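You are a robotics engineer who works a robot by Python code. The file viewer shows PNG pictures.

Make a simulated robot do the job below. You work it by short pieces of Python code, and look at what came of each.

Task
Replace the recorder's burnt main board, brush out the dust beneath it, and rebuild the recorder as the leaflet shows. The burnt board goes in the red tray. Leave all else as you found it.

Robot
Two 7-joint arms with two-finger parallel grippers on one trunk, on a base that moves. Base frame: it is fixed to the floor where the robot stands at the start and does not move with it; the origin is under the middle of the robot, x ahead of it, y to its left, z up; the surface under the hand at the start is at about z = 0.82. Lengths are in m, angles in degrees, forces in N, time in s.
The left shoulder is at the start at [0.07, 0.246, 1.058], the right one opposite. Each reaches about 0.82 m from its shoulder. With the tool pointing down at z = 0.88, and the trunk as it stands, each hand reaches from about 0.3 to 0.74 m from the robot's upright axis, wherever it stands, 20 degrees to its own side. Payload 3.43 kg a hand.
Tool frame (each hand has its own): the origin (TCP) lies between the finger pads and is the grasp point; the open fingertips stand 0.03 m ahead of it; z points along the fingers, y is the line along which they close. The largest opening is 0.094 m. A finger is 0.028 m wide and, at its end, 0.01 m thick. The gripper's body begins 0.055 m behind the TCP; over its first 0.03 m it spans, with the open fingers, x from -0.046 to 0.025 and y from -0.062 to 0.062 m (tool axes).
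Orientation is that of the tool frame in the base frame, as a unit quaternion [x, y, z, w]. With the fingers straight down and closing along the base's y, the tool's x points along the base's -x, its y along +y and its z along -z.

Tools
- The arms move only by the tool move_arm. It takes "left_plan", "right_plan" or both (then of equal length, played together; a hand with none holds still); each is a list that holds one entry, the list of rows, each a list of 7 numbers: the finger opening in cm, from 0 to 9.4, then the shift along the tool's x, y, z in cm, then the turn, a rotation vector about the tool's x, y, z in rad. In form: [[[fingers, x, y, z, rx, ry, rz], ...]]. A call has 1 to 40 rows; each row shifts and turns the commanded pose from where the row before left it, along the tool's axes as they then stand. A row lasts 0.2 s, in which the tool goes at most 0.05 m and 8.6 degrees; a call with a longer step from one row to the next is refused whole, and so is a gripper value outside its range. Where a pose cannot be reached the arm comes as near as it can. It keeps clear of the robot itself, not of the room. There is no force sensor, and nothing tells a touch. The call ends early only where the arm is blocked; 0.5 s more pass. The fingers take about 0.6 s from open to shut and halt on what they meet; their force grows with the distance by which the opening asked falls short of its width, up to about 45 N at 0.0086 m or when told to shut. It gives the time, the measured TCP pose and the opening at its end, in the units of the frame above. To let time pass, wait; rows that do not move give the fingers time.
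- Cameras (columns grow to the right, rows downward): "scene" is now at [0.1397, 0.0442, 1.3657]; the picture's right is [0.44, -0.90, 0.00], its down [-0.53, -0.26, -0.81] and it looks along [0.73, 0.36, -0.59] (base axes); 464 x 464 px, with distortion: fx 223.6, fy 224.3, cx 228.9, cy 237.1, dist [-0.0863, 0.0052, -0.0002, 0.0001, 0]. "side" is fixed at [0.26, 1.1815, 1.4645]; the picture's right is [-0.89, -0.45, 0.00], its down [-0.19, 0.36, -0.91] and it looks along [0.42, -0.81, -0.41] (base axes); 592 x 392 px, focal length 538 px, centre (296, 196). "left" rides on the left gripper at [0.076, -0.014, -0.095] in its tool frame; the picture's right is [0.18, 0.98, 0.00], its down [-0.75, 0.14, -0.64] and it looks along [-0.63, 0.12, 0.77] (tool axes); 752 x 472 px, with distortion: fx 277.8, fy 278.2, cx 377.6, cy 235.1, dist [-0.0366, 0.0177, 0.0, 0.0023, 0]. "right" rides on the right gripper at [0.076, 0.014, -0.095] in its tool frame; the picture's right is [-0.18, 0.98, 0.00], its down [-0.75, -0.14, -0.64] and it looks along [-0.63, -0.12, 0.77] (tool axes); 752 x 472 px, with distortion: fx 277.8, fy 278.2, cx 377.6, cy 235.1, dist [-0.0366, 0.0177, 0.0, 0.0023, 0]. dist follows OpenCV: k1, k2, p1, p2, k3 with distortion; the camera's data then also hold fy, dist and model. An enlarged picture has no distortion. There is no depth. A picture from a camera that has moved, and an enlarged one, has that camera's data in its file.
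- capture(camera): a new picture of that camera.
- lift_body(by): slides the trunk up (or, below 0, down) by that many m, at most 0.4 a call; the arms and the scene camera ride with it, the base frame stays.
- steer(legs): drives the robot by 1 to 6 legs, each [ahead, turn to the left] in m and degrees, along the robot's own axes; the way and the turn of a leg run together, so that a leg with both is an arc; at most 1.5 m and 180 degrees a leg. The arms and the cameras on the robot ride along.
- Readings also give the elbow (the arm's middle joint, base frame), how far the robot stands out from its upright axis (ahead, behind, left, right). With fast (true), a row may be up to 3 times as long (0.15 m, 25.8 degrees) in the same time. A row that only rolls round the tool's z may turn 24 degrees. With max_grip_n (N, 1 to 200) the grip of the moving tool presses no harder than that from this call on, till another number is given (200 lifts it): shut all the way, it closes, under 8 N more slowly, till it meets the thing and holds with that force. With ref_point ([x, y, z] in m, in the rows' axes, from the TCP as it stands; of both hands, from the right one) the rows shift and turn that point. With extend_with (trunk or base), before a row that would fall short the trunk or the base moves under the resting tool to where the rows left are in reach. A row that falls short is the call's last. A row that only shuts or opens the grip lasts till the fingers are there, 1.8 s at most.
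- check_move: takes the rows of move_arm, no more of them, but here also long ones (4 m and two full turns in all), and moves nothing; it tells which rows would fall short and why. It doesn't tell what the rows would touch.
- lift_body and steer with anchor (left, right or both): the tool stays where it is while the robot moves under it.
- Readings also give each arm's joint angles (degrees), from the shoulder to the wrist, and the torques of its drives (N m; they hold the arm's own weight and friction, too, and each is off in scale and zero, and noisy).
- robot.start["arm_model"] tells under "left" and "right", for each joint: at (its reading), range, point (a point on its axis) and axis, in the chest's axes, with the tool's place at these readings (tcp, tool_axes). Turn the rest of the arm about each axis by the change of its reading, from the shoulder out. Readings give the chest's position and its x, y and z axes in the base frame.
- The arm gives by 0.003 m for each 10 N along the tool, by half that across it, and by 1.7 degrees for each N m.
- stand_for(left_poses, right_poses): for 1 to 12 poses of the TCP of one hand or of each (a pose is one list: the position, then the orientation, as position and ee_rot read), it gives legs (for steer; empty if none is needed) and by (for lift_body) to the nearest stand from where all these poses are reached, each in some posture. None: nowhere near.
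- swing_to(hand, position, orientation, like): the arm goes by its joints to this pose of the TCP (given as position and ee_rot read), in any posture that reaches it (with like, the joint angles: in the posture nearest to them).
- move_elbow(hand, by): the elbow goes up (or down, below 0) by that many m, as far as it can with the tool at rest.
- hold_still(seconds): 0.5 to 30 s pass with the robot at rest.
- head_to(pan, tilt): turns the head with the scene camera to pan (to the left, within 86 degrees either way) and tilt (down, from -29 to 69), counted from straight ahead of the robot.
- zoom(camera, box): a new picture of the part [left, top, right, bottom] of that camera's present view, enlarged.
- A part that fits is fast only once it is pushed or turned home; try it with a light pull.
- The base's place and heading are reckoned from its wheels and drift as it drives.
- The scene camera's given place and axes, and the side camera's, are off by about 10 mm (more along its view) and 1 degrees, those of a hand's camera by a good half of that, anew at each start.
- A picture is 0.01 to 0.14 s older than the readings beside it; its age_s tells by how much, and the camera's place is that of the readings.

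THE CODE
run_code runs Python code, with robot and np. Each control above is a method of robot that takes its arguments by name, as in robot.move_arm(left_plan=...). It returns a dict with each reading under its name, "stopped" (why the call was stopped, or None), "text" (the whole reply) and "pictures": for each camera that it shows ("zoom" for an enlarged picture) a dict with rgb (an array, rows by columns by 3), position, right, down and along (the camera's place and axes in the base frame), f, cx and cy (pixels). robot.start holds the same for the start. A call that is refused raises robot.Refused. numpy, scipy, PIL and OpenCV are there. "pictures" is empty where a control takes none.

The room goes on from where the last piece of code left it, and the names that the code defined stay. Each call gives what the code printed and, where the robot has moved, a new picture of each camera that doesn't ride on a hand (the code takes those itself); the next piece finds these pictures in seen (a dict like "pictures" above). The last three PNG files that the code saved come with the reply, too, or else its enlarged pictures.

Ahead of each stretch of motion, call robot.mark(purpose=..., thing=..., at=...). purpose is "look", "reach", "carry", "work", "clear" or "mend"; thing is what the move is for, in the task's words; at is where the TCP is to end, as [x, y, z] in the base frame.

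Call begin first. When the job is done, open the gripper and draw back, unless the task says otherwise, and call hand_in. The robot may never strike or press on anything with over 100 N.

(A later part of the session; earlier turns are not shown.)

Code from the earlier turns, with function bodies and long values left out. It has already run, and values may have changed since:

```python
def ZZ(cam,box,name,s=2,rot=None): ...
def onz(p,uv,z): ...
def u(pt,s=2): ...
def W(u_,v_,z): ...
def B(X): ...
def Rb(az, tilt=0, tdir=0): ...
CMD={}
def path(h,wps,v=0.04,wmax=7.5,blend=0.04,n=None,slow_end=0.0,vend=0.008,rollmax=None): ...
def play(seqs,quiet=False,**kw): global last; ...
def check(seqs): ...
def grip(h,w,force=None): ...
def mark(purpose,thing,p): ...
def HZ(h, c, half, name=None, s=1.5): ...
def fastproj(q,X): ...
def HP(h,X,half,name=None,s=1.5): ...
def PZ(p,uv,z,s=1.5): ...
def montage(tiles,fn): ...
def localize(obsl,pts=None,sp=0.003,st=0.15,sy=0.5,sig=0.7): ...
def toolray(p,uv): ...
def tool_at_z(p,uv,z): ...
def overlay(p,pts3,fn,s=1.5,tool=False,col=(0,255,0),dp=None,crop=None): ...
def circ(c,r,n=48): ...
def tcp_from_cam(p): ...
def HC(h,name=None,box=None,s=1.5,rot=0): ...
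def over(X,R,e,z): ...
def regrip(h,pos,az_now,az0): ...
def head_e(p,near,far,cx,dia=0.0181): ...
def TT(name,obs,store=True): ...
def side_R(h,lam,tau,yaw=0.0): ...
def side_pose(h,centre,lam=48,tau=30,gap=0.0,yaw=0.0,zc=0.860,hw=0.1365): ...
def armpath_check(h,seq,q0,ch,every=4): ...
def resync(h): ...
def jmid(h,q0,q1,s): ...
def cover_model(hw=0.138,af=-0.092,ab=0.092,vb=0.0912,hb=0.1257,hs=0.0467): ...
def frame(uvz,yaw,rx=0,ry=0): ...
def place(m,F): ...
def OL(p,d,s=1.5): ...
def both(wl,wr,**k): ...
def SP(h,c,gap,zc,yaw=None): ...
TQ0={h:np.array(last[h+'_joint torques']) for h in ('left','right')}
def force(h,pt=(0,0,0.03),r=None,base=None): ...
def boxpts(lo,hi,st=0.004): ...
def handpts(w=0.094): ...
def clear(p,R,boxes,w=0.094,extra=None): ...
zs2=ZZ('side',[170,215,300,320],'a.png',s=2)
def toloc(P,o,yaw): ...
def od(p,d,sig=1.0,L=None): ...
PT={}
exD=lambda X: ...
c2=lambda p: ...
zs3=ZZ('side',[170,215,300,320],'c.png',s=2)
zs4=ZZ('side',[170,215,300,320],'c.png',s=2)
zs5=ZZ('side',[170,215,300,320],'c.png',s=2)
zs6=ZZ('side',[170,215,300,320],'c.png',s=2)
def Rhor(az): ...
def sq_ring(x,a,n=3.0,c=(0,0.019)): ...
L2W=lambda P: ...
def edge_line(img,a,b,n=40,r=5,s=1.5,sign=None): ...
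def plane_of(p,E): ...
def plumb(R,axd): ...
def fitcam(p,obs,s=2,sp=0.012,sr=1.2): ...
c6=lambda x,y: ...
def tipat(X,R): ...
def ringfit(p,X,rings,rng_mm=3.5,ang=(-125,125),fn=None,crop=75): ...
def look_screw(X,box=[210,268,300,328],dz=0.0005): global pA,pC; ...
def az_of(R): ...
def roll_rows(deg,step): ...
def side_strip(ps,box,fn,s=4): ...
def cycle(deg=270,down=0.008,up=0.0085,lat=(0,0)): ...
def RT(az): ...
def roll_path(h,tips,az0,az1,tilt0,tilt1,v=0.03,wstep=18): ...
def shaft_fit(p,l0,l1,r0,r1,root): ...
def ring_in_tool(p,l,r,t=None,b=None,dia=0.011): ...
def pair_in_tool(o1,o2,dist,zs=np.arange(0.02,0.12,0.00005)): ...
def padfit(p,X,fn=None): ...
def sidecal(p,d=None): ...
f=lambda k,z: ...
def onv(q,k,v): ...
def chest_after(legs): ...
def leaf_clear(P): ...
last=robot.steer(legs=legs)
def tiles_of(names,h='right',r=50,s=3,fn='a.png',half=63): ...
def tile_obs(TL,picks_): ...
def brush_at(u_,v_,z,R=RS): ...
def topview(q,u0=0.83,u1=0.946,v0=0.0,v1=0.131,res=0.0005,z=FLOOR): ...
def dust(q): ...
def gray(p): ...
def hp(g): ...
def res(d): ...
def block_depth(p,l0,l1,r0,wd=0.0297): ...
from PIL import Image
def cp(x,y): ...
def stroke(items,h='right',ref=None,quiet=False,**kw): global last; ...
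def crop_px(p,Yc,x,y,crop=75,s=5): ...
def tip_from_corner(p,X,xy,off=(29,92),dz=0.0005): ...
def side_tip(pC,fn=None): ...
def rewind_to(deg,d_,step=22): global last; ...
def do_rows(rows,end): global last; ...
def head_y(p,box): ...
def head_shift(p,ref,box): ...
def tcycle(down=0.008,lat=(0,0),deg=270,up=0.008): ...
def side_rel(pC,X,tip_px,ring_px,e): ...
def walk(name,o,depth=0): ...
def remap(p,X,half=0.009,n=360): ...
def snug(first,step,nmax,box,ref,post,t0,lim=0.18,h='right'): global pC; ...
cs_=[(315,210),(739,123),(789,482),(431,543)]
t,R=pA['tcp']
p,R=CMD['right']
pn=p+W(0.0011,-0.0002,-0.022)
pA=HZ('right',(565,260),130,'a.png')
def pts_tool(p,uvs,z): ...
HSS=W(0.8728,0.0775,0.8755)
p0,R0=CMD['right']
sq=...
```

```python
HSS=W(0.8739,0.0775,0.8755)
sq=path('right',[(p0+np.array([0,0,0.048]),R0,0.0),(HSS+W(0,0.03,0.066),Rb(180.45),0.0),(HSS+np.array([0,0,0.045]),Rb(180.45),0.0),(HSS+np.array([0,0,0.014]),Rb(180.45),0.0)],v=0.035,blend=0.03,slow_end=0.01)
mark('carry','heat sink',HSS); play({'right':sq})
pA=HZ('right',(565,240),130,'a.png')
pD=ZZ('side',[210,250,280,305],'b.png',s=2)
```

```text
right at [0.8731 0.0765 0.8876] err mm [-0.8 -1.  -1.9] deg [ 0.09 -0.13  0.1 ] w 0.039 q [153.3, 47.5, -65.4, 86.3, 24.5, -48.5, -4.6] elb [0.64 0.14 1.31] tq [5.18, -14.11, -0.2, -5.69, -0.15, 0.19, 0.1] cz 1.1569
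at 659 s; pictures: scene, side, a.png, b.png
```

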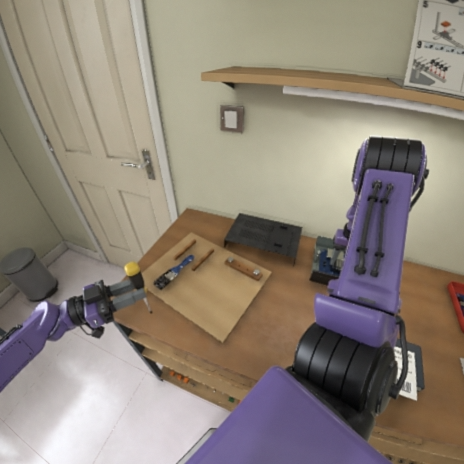

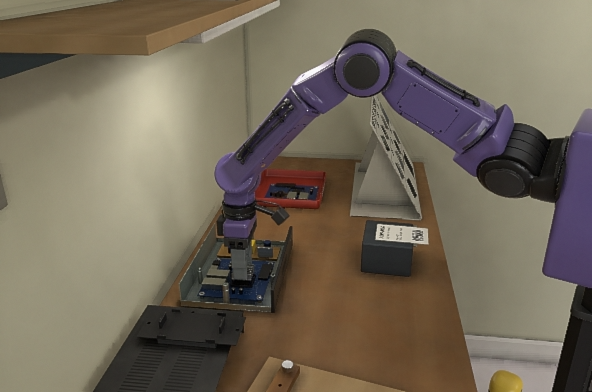

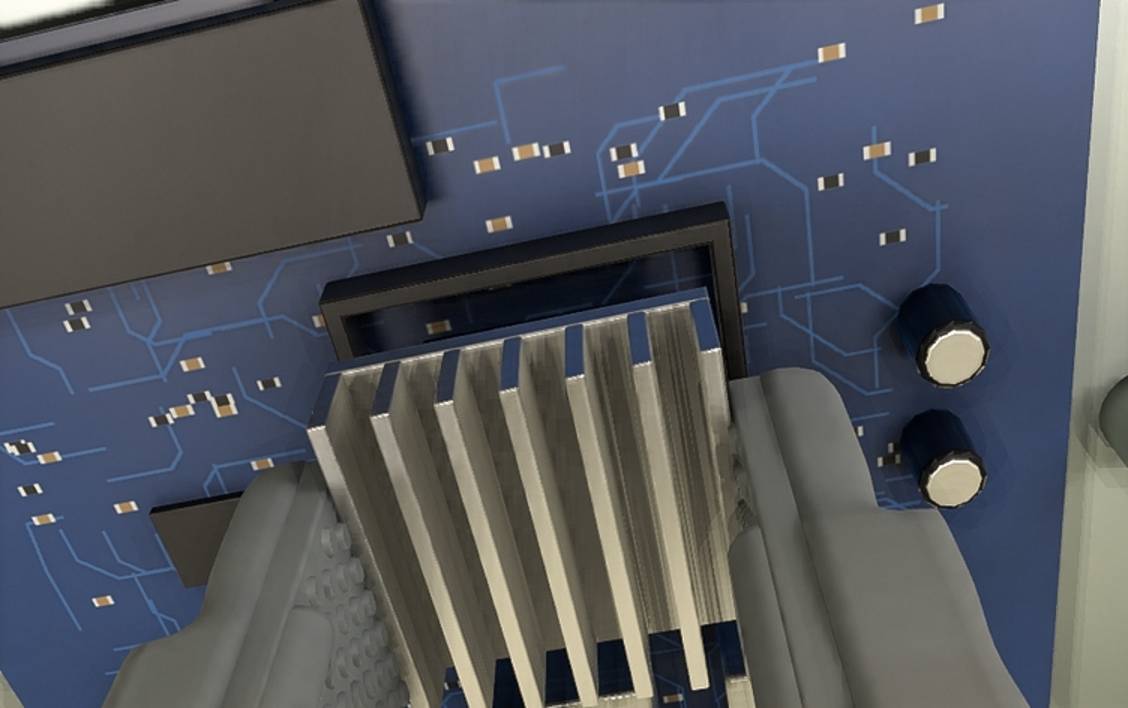

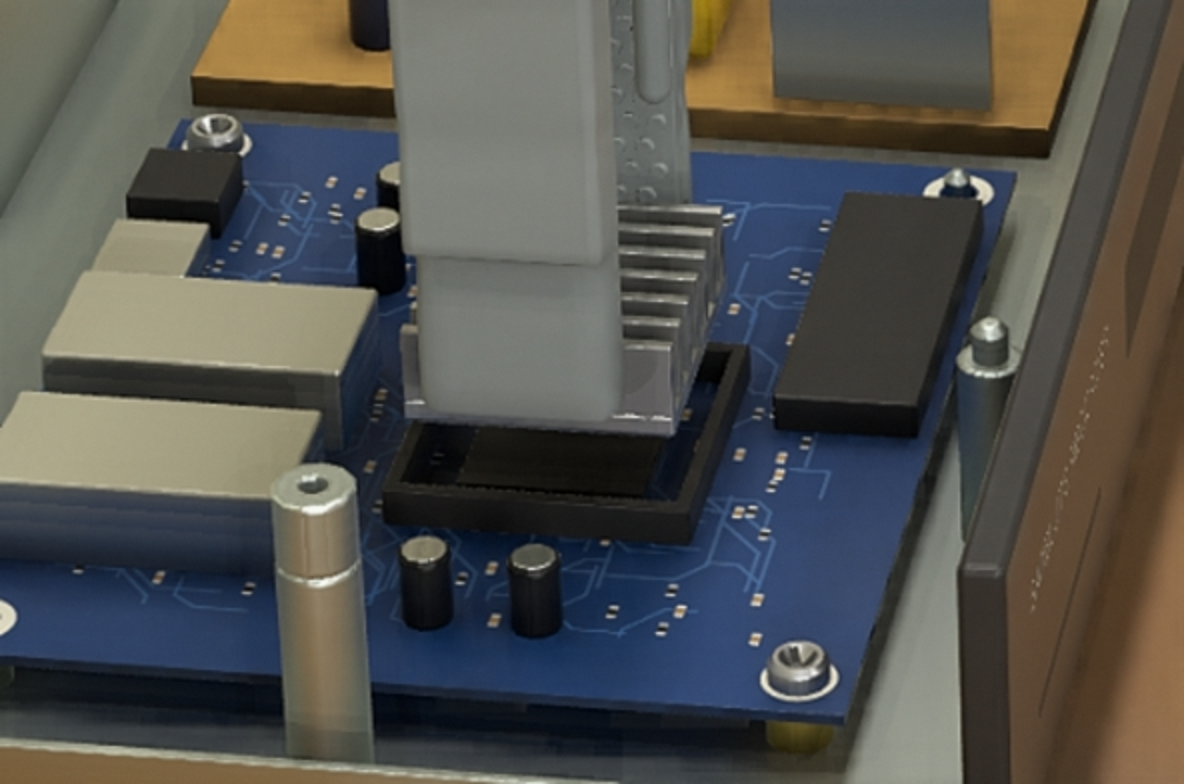

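```python
t,R=pA['tcp']; print('tcp',B(t).round(4),'frame top in tool z',(R.T@(W(0.873,0.0775,0.8406)-t))[2].round(4))
for z in (0.045,0.047,0.049):
    Po=pts_tool(pA,[(319,303),(729,219)],z); Pi=pts_tool(pA,[(343,317),(712,241)],z); print(z,'outer',Po[:,:2].round(4).tolist(),np.linalg.norm(Po[0]-Po[1]).round(4),'inner',Pi[:,:2].round(4).tolist(),np.linalg.norm(Pi[0]-Pi[1]).round(4))
print('sink bottom front',pts_tool(pA,[(329,361),(706,287)],0.0373).round(4).tolist())
qs=sidecal(pD)
for nm,px,z in (('frame outer front-left top',(693,511),0.8406),('frame outer back-left top',(384,489),0.8406),('frame outer front-right top',(749,345),0.8406)):
    print(nm,B(onz(qs,u(px,2)[None],z)).round(4))
c=t+R@np.array([0.0011,0,0.0373])
for dz in (0,-0.002,0.002):
    print(dz,[ (fastproj(qs,t+R@np.array([0.0011+a,0.02,0.0373+dz]))[0]*2).round() for a in (0.02,-0.02)])
```

```text
tcp [0.8741 0.0773 0.8878] frame top in tool z 0.0472
0.045 outer [[0.0247, -0.0214], [0.0247, 0.0235]] 0.0449 inner [[0.0227, -0.0193], [0.0228, 0.0214]] 0.0408
0.047 outer [[0.024, -0.022], [0.024, 0.0236]] 0.0456 inner [[0.0219, -0.0199], [0.0221, 0.0215]] 0.0414
0.049 outer [[0.0233, -0.0226], [0.0233, 0.0237]] 0.0463 inner [[0.0212, -0.0204], [0.0214, 0.0216]] 0.0421
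sink bottom front [[0.0212, -0.0202, 0.0373], [0.0211, 0.0199, 0.0373]]
Traceback (most recent call last):
  File "code253", line 7, in <module>
    print(nm,B(onz(qs,u(px,2)[None],z)).round(4))
                      ~~~~~~~^^^^^^
TypeError: tuple indices must be integers or slices, not NoneType
at 659 s; pictures: none, as the robot has not moved
```

```python
TQ0['right']=np.array(last['right_joint torques'])
p,R=CMD['right']; pn=p+R@np.array([0.0002,0.001,0.007])
mark('carry','heat sink',HSS); play({'right':path('right',[(pn,R,0.0)],v=0.006,n=3)})
pA=HZ('right',(565,240),90,'a.png')
```

```text
right at [0.8719 0.0777 0.8809] err mm [-1.8 -0.8 -1.6] deg [-0.02 -0.11 -0.02] w 0.039 q [152.6, 48.4, -64.6, 86.0, 24.2, -47.7, -4.6] elb [0.64 0.14 1.3 ] tq [5.01, -14.54, 0.08, -5.61, -0.2, 0.15, 0.19] cz 1.1569
at 660 s; pictures: scene, side, a.png
```

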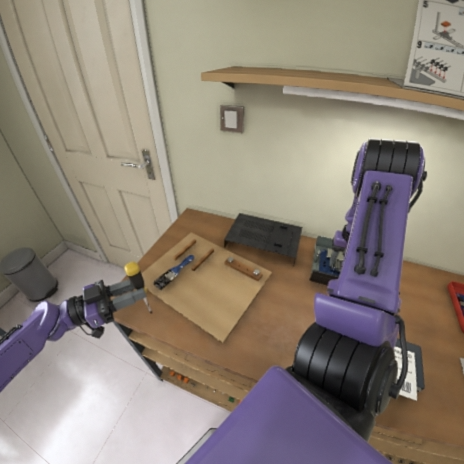

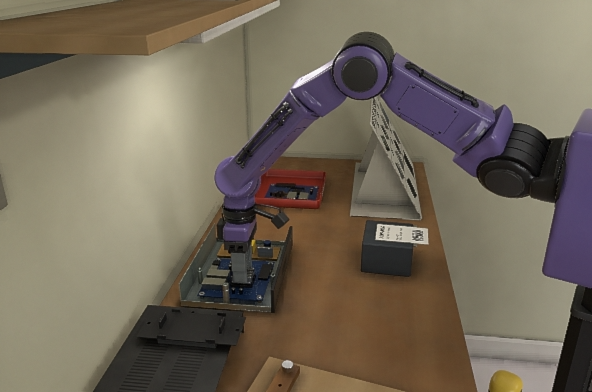

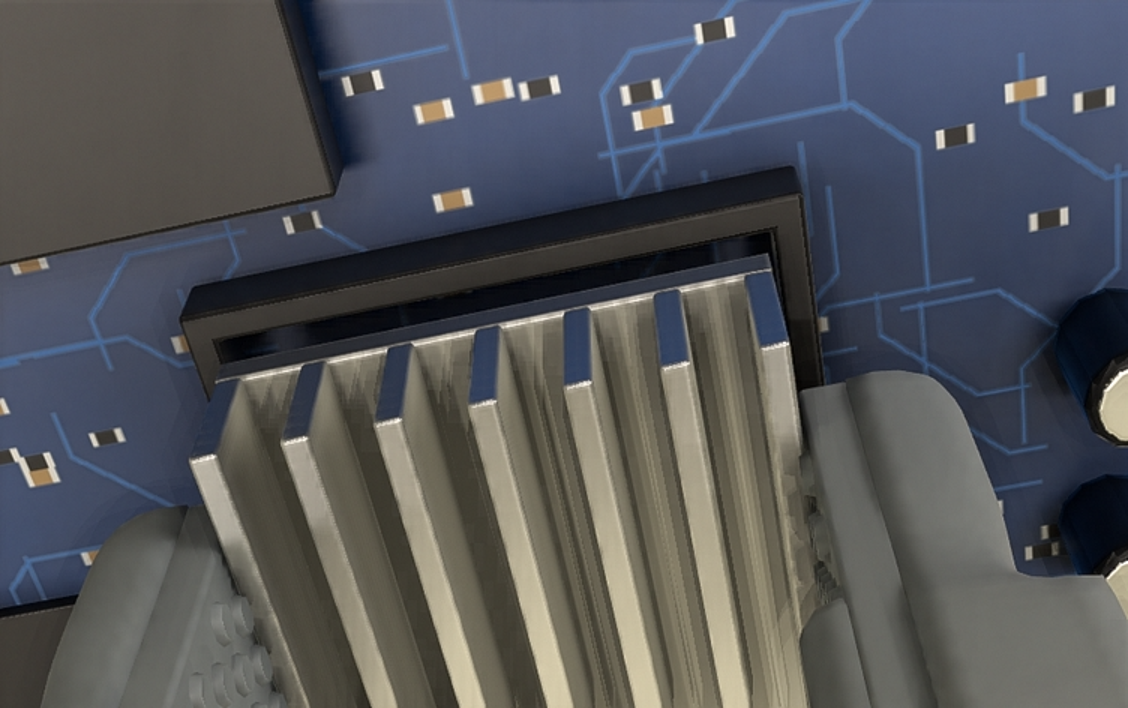

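```python
for z in (0.039,0.040,0.041):
    Po=pts_tool(pA,[(179,321),(803,193)],z); Pi=pts_tool(pA,[(215,341),(776,227)],z); print(z,'outer',Po[:,:2].round(4).tolist(),np.linalg.norm(Po[0]-Po[1]).round(4),'inner',Pi[:,:2].round(4).tolist(),np.linalg.norm(Pi[0]-Pi[1]).round(4))
print('sink bottom front',pts_tool(pA,[(220,366),(767,254)],0.0373).round(4).tolist())
```

```text
0.039 outer [[0.024, -0.0228], [0.0242, 0.0229]] 0.0457 inner [[0.0221, -0.0207], [0.0222, 0.0208]] 0.0415
0.04 outer [[0.0237, -0.0231], [0.0239, 0.023]] 0.046 inner [[0.0217, -0.021], [0.0218, 0.0208]] 0.0418
0.041 outer [[0.0233, -0.0234], [0.0235, 0.023]] 0.0464 inner [[0.0213, -0.0213], [0.0215, 0.0209]] 0.0421
sink bottom front [[0.0208, -0.0205, 0.0373], [0.0211, 0.0198, 0.0373]]
at 660 s; pictures: none, as the robot has not moved
```

```python
p,R=CMD['right']; p1=p+R@np.array([0.0005,0.0002,0.002]); pn=p1+R@np.array([0,0,0.0052])
mark('work','heat sink',pn); play({'right':path('right',[(p1,R,0.0),(pn,R,0.0)],v=0.004,n=4)})
print('force',force('right'))
pA=HZ('right',(565,240),90,'a.png'); pD=ZZ('side',[220,262,270,302],'b.png',s=2)
```

```text
right at [0.8725 0.0775 0.8762] err mm [-0.7 -1.2  0.9] deg [ 0.09 -0.13 -0.02] w 0.039 q [152.1, 49.2, -64.1, 85.6, 23.9, -47.1, -4.8] elb [0.64 0.14 1.3 ] tq [3.89, -12.2, 0.64, -5.13, -0.16, 0.19, 0.24] cz 1.157
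force [ 0.2  0.2 -4.4]
at 661 s; pictures: scene, side, a.png, b.png
```

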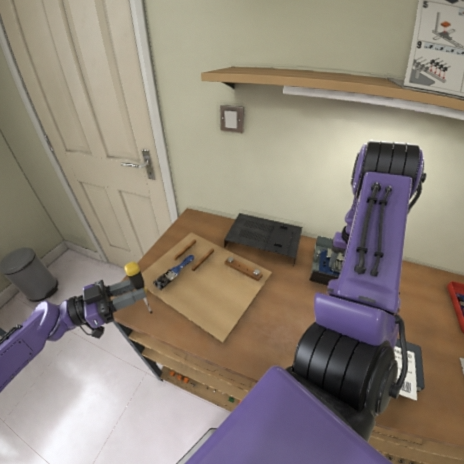

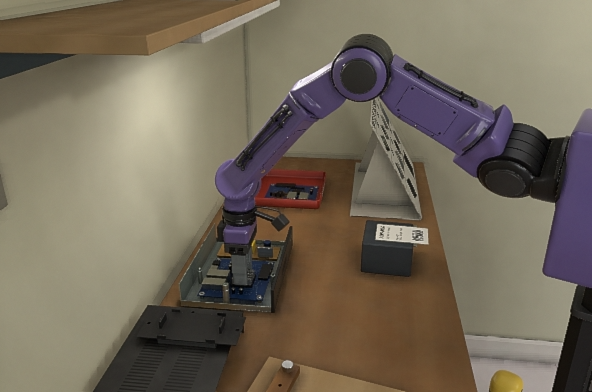

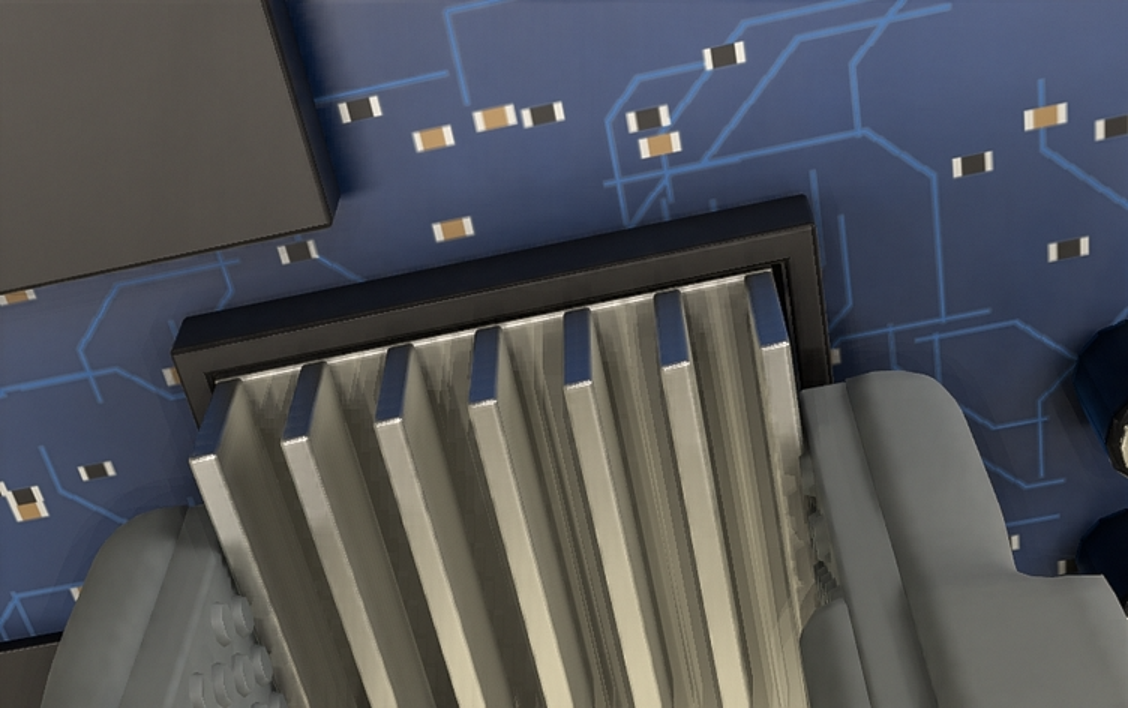

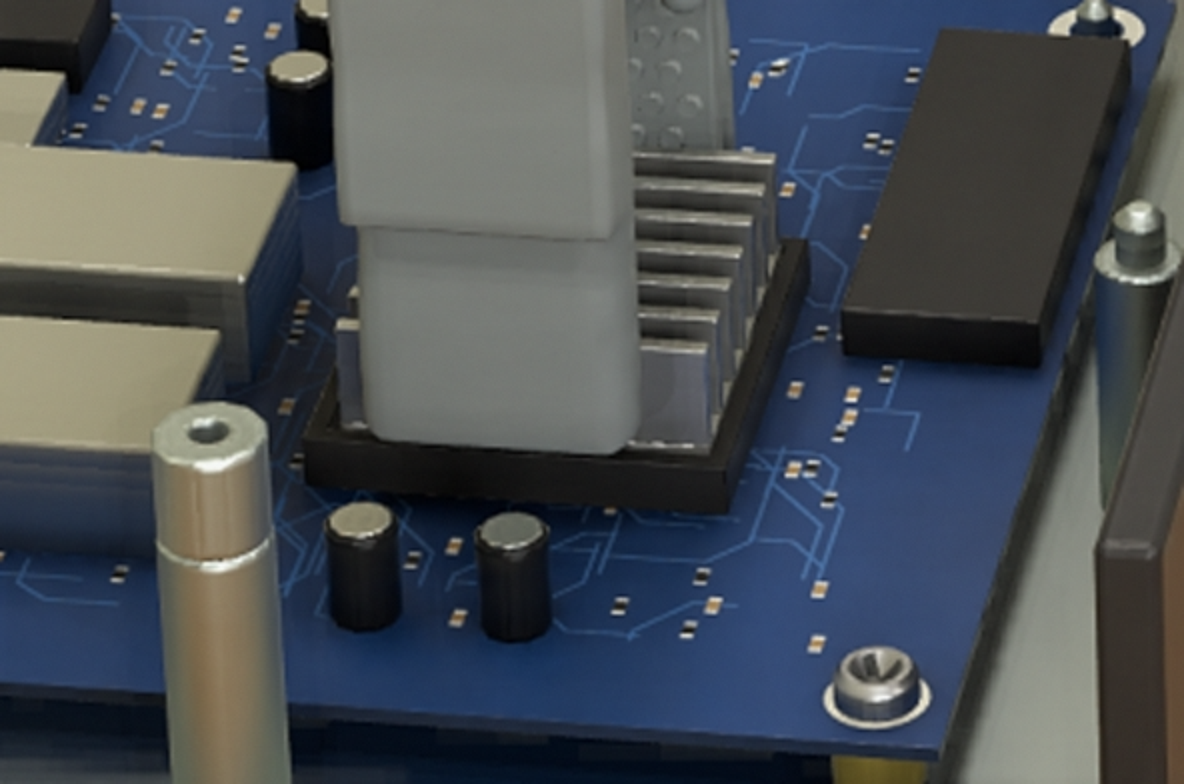

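```python
REF_S=pD['rgb'].copy()
p,R=CMD['right']; pn=p+R@np.array([0,0,0.0025])
mark('work','heat sink',pn); play({'right':path('right',[(pn,R,0.0)],v=0.004,n=2)})
print('force',force('right'))
pD=ZZ('side',[220,262,270,302],'b.png',s=2); print(head_shift(pD,REF_S,(645,150,770,440)))
Xs=W(0.873,0.0775,0.845)
Image.fromarray(np.vstack([np.hstack([remap(p,Xs,half=0.04,n=400) for p in (zs3,zs4,zs5)]),np.hstack([remap(p,Xs,half=0.04,n=400) for p in (zs6,zs2,pD)])])).save('a.png')
```

```text
right at [0.8724 0.0776 0.8761] err mm [-0.8 -1.1  3.3] deg [-0.02 -0.11 -0.02] w 0.039 q [151.9, 49.3, -64.0, 85.4, 23.9, -47.2, -4.8] elb [0.64 0.14 1.3 ] tq [3.96, -11.09, 0.97, -4.1, -0.15, 0.26, 0.2] cz 1.1575
force [ 0.4  0.4 -7.9]
(0.0, 0.5, 0.99)
at 662 s; pictures: scene, side, b.png, a.png
```

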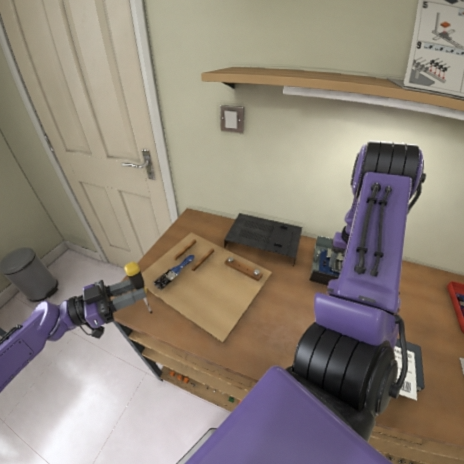

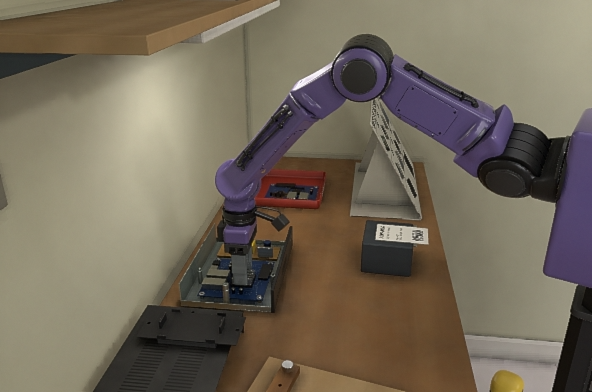

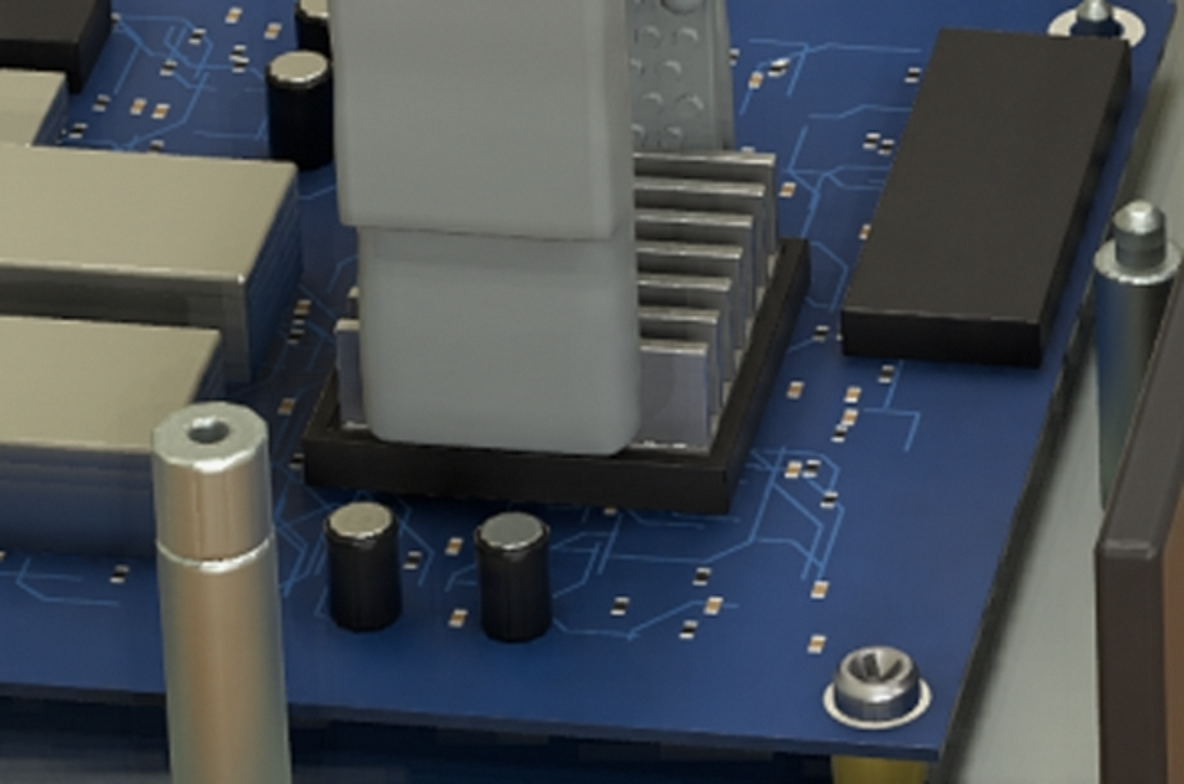

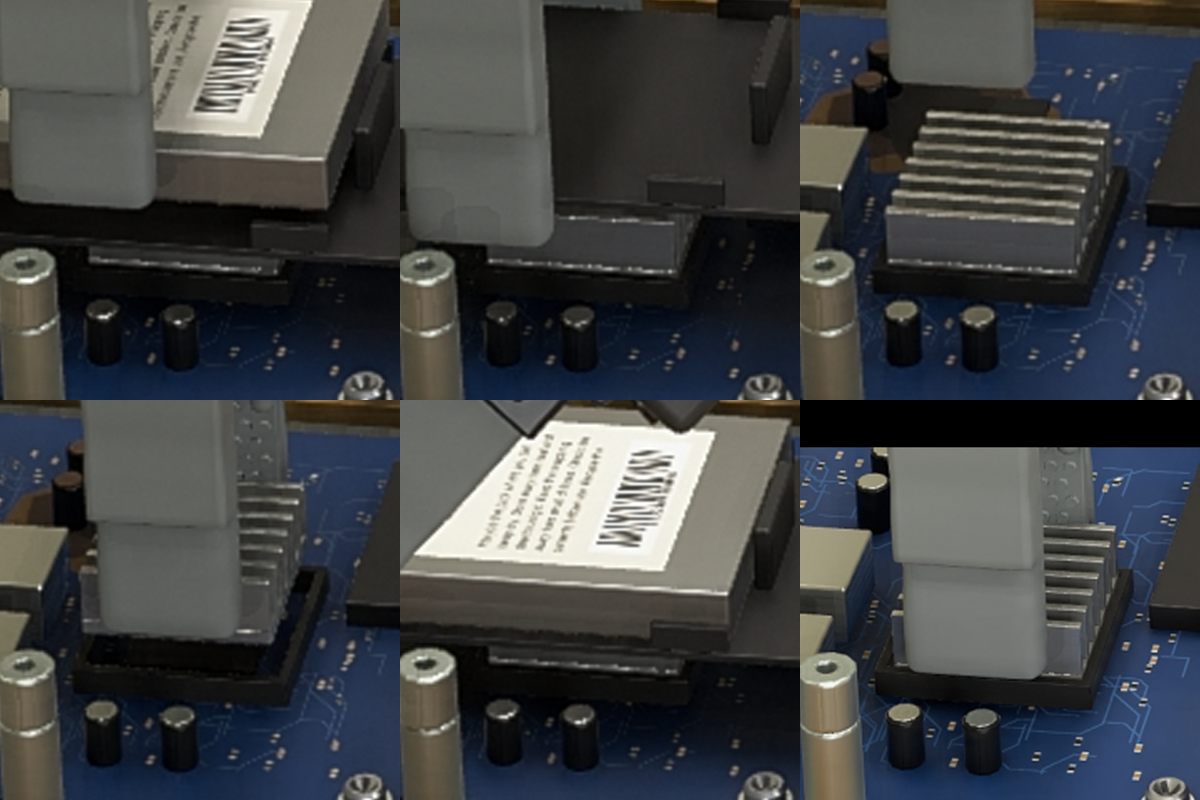

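```python
p,R=CMD['right']; pu=p+np.array([0,0,0.0038])
mark('clear','heat sink',pu); play({'right':[(pu,R,0.0),(pu,R,5.0)]},quiet=True)
resync('right'); p,R=CMD['right']
BRK=W(0.911,0.301,0.906)
sq=path('right',[(p+np.array([0,0,0.035]),R,5.2),(W(0.885,0.15,0.945),Rb(180.2),7.0),(BRK+np.array([0,0,0.045]),Rb(180),9.0),(BRK+np.array([0,0,0.026]),Rb(180),9.0)],v=0.035,blend=0.03)
print(len(sq),check({'right':sq}))
mark('reach','disk bracket',BRK); play({'right':sq})
pA=HC('right','a.png'); pD=ZZ('side',[130,290,260,375],'b.png',s=2); pE=ZZ('side',[190,245,290,312],'c.png',s=2)
```

```text
11 every row is in reach
right at [0.9112 0.2995 0.9334] err mm [ 0.2 -1.5  1.4] deg [ 0.11 -0.02 -0.15] w 0.0891 q [132.4, 33.9, -39.7, 71.0, 30.4, -63.6, 25.6] elb [0.63 0.25 1.29] tq [13.08, -8.3, -0.38, -6.83, -0.21, 0.25, 0.09] cz 1.1565
at 665 s; pictures: scene, side, a.png, b.png, c.png
```

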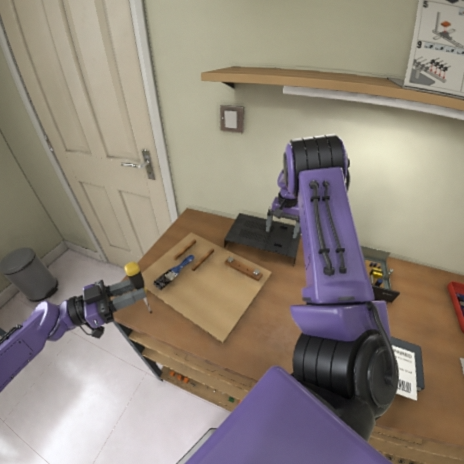

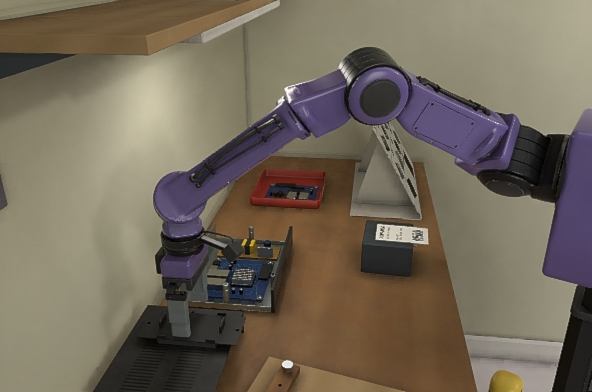

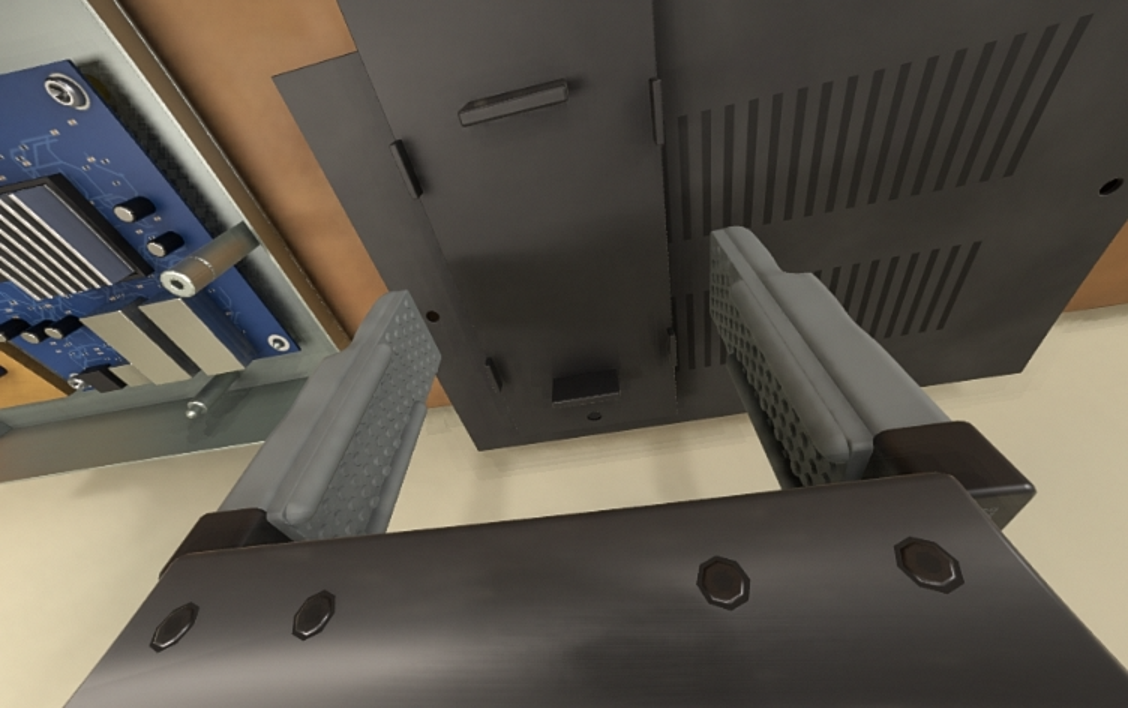

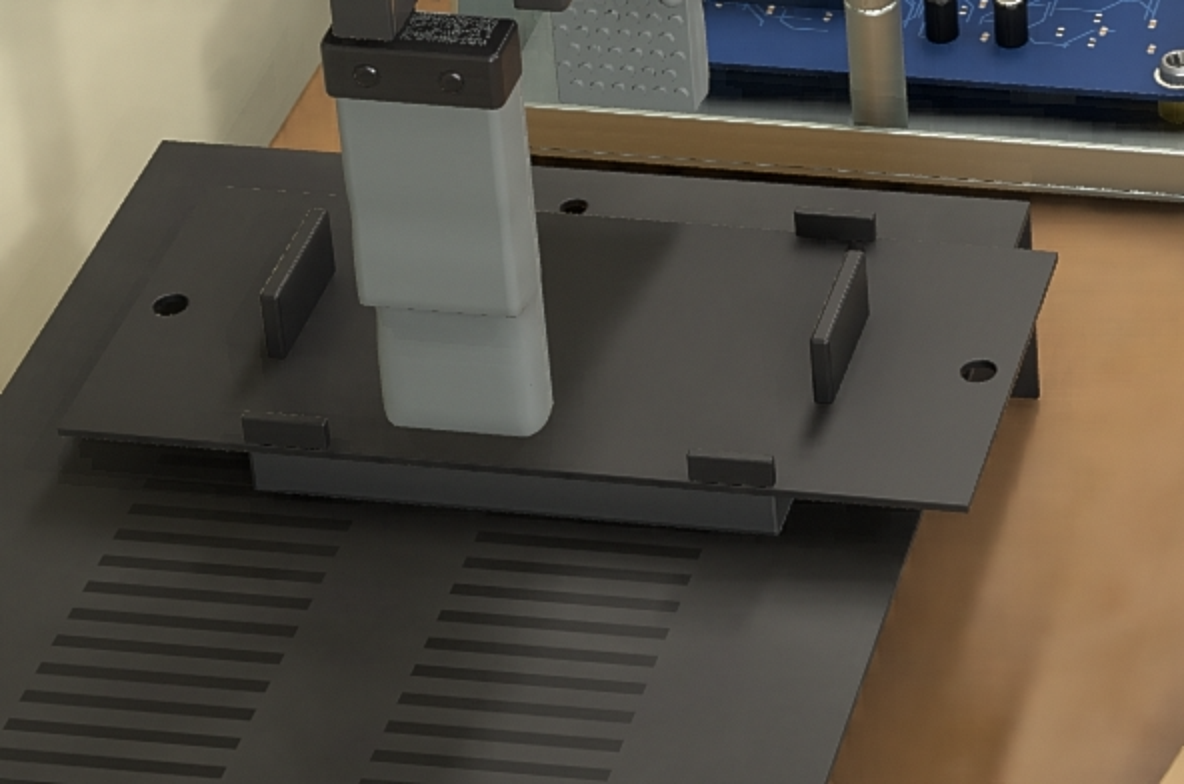

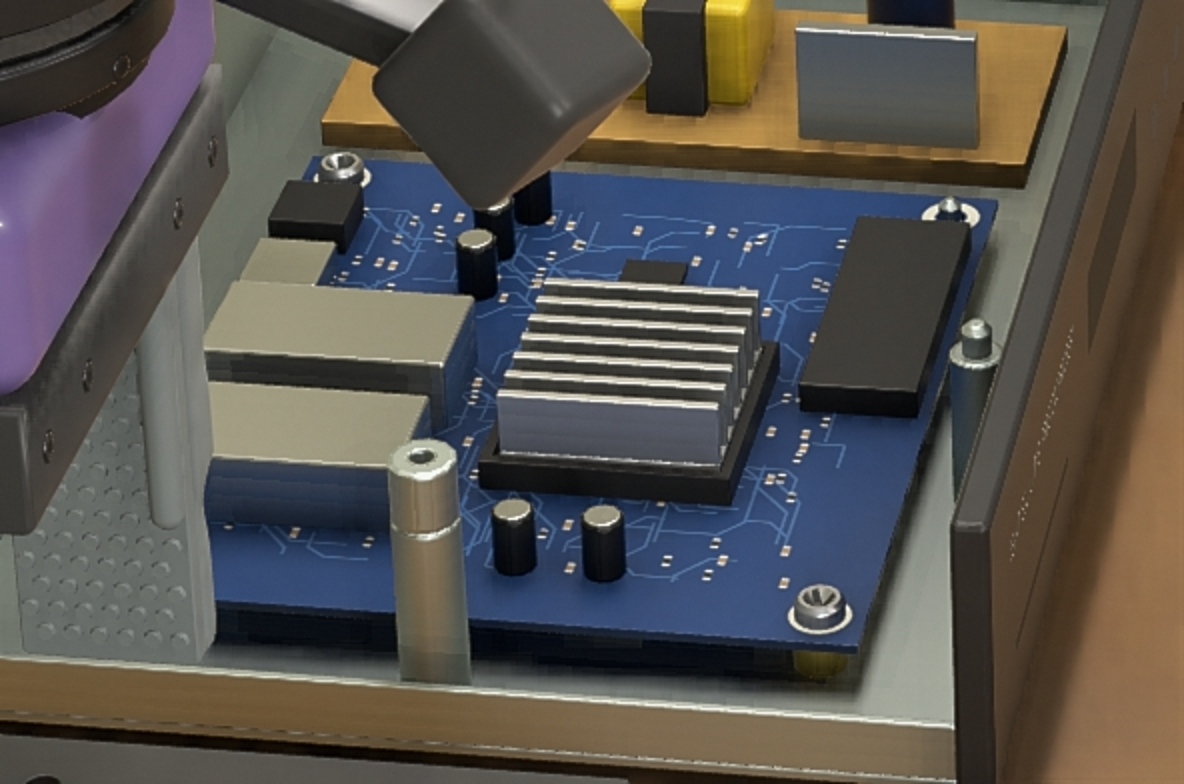

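```python
t,R=pA['tcp']; print('tcp',B(t).round(4),az_of(R))
zb=0.8825
print('back hole',PZ(pA,[(594,416)],zb).round(4))
print('right edge',PZ(pA,[(338,0),(358,50)],zb).round(4).tolist(),'left edge',PZ(pA,[(653,0),(664,190),(670,300)],zb).round(4).tolist())
pF=HP('right',W(0.86,0.301,0.885),130,'a.png'); pB=HP('right',W(0.975,0.301,0.885),90,'b.png')
qs=sidecal(pD)
for px in ((170,304),(978,371),(59,430),(968,508),(1057,253)): print(px,B(onz(qs,np.array([u(px,2)]),zb)).round(4))
```

```text
tcp [0.9105 0.3003 0.9345] 179.88200776780786
back hole [0.989  0.2991 0.8825]
right edge [[0.8273, 0.2613, 0.8825], [0.8375, 0.2611, 0.8825]] left edge [[0.8432, 0.3374, 0.8825], [0.8904, 0.3374, 0.8825], [0.9317, 0.3373, 0.8825]]
(170, 304) [0.9892 0.2987 0.8825]
(978, 371) [0.8312 0.2985 0.8825]
(59, 430) [0.9954 0.3372 0.8825]
(968, 508) [0.824  0.3368 0.8825]
(1057, 253) [0.8243 0.2611 0.8825]
at 665 s; pictures: a.png, b.png
```

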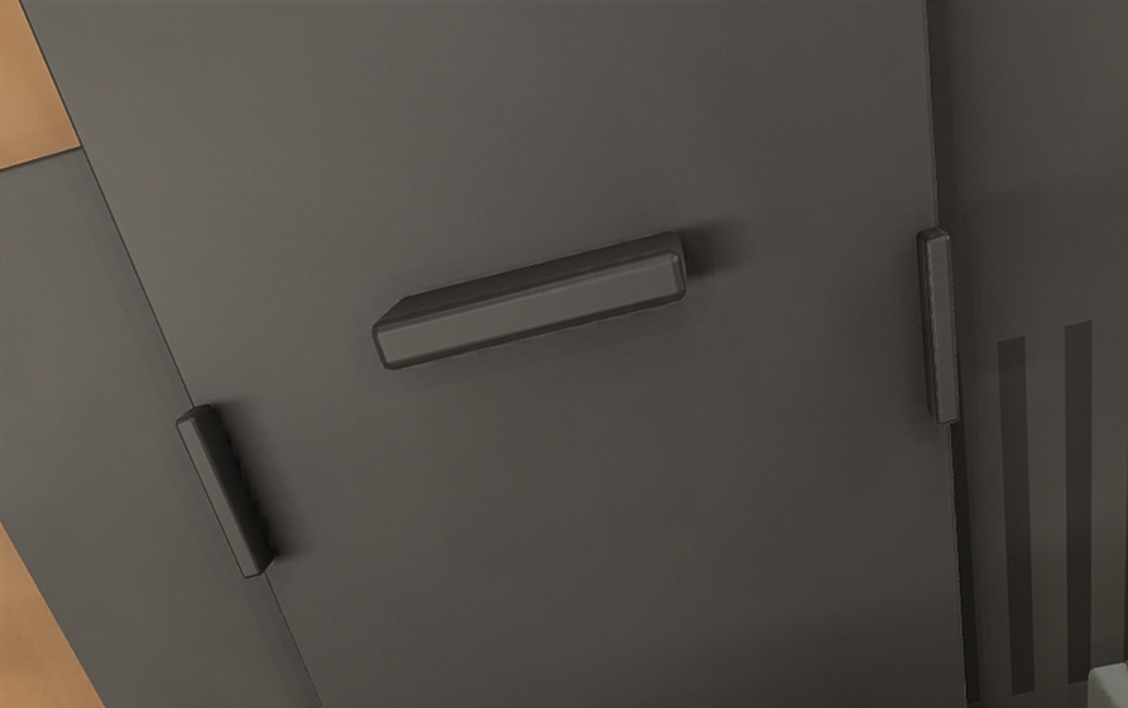

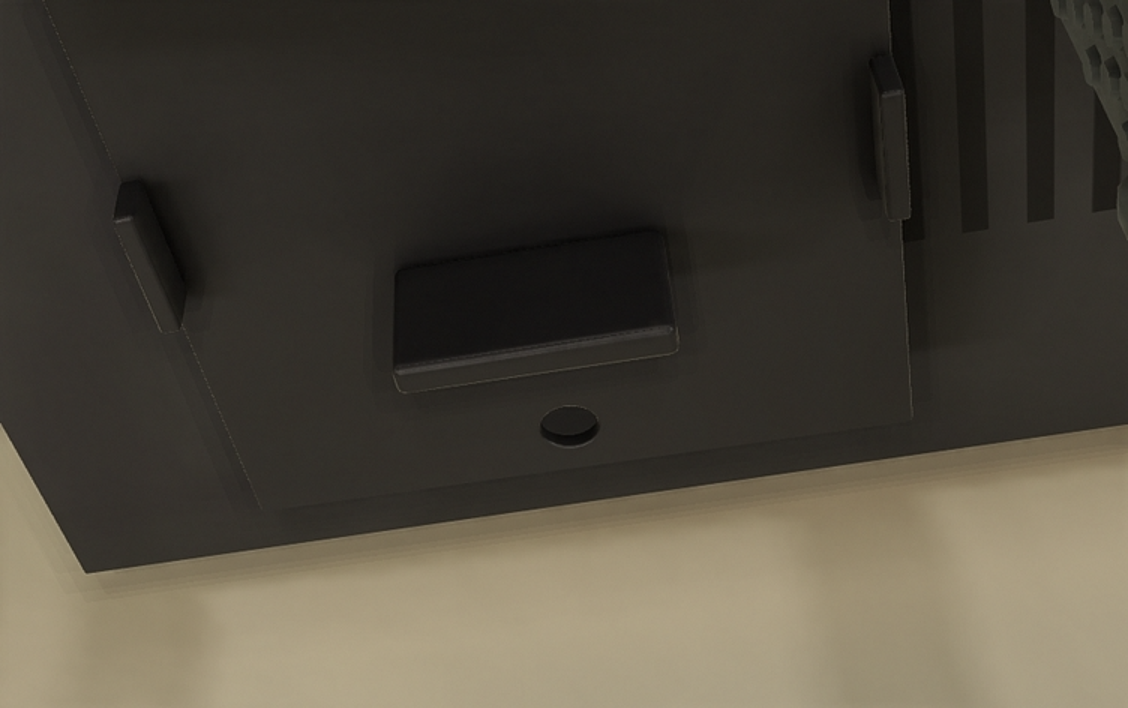

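```python
p,R=CMD['right']; pn=p+W(-0.0005,-0.0008,-0.0275)
mark('reach','disk bracket',pn); play({'right':path('right',[(pn,R,8.7)],v=0.016)})
grip('right',0.0,20)
TQ0['right']=np.array(last['right_joint torques'])
pA=HC('right','a.png'); pD=ZZ('side',[130,290,260,375],'b.png',s=2)
```

```text
right at [0.9125 0.3006 0.9046] err mm [2.  0.4 0.1] deg [ 0.11 -0.02 -0.15] w 0.0869 q [128.5, 35.7, -37.3, 69.7, 30.2, -60.8, 24.5] elb [0.63 0.25 1.28] tq [12.17, -8.32, -0.52, -5.99, -0.19, 0.21, 0.22] cz 1.1565
right at [0.9125 0.3006 0.905 ] err mm [2.  0.4 0.5] deg [ 0.11 -0.02 -0.15] w 0.075 q [128.5, 35.6, -37.3, 69.7, 30.2, -60.9, 24.6] elb [0.63 0.25 1.28] tq [11.06, -7.82, -0.17, -6.16, -0.15, 0.07, 0.2] cz 1.1565
at 668 s; pictures: scene, side, a.png, b.png
```

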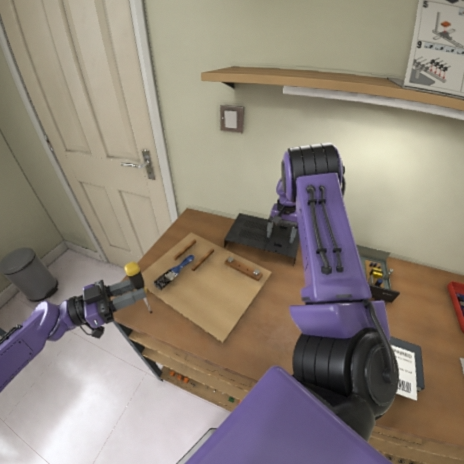

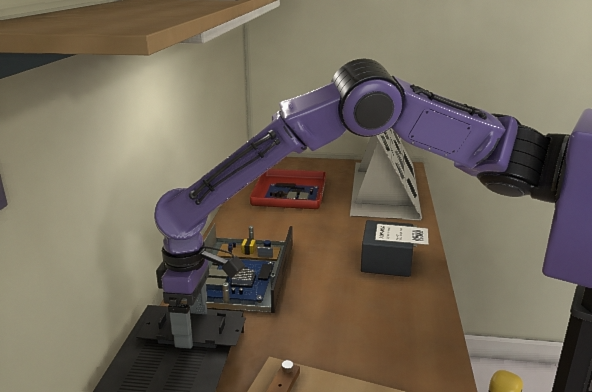

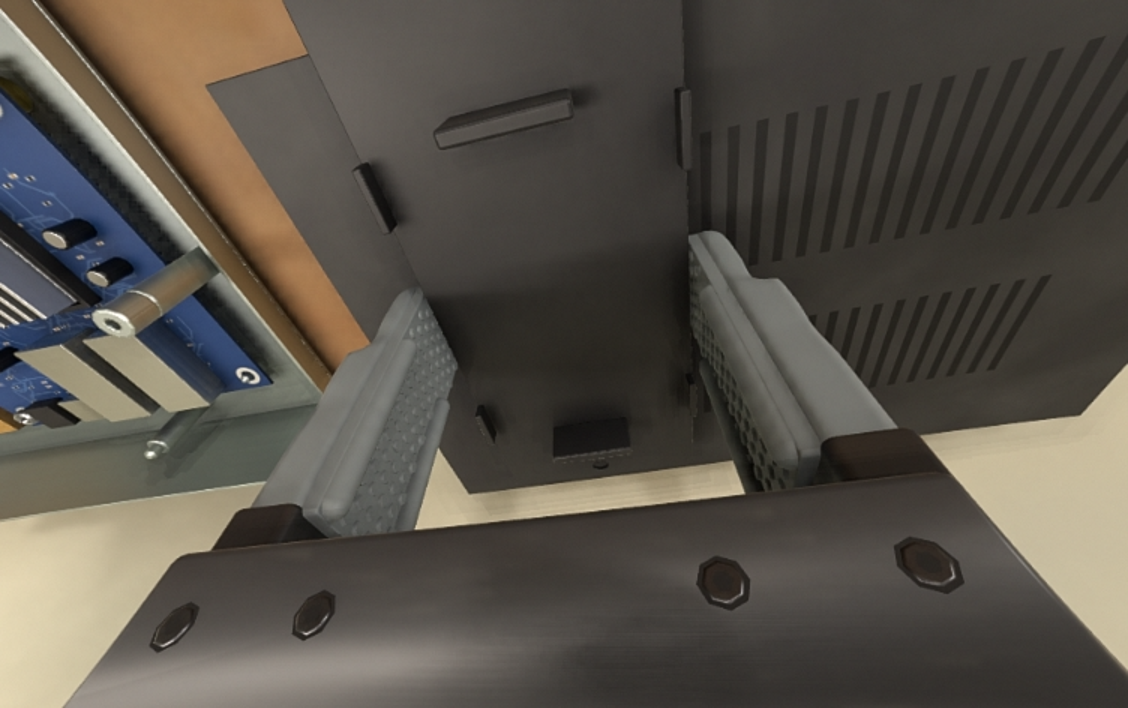

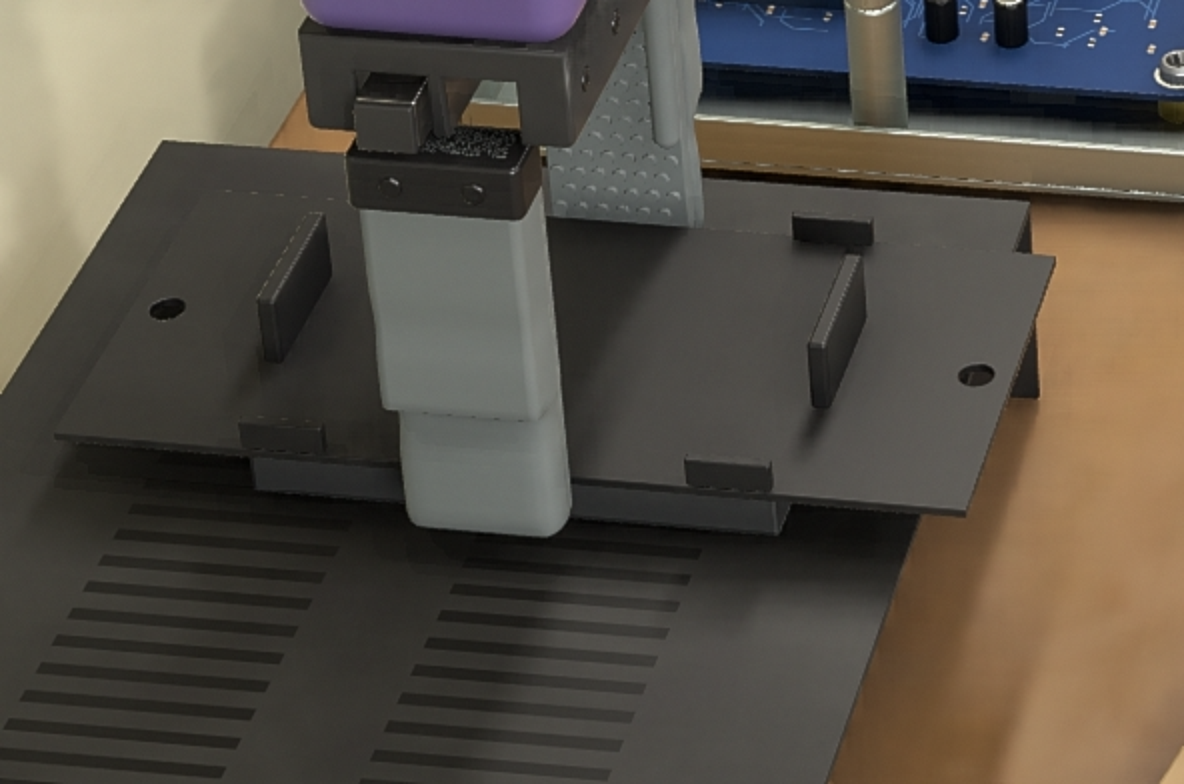

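```python
t,R=pA['tcp']; zt_=(R.T@(W(0.91,0.3,0.8825)-t))[2]; print('tcp',B(t).round(4),'plate in tool z',zt_.round(4))
pB=HZ('right',(590,440),70,'a.png'); pF2=HZ('right',(520,150),130,'b.png')
qs=sidecal(pD)
for px in ((167,309),(976,375)): 
    X=onz(qs,np.array([u(px,2)]),0.8825).ravel(); print(px,B(X).round(4),(R.T@(X-t)).round(4))
```

```text
tcp [0.9126 0.3019 0.9066] plate in tool z 0.0241
(167, 309) [0.9892 0.3002 0.8825] [-0.0766 -0.0015  0.0242]
(976, 375) [0.8313 0.2997 0.8825] [ 0.0813 -0.0024  0.0241]
at 668 s; pictures: a.png, b.png
```

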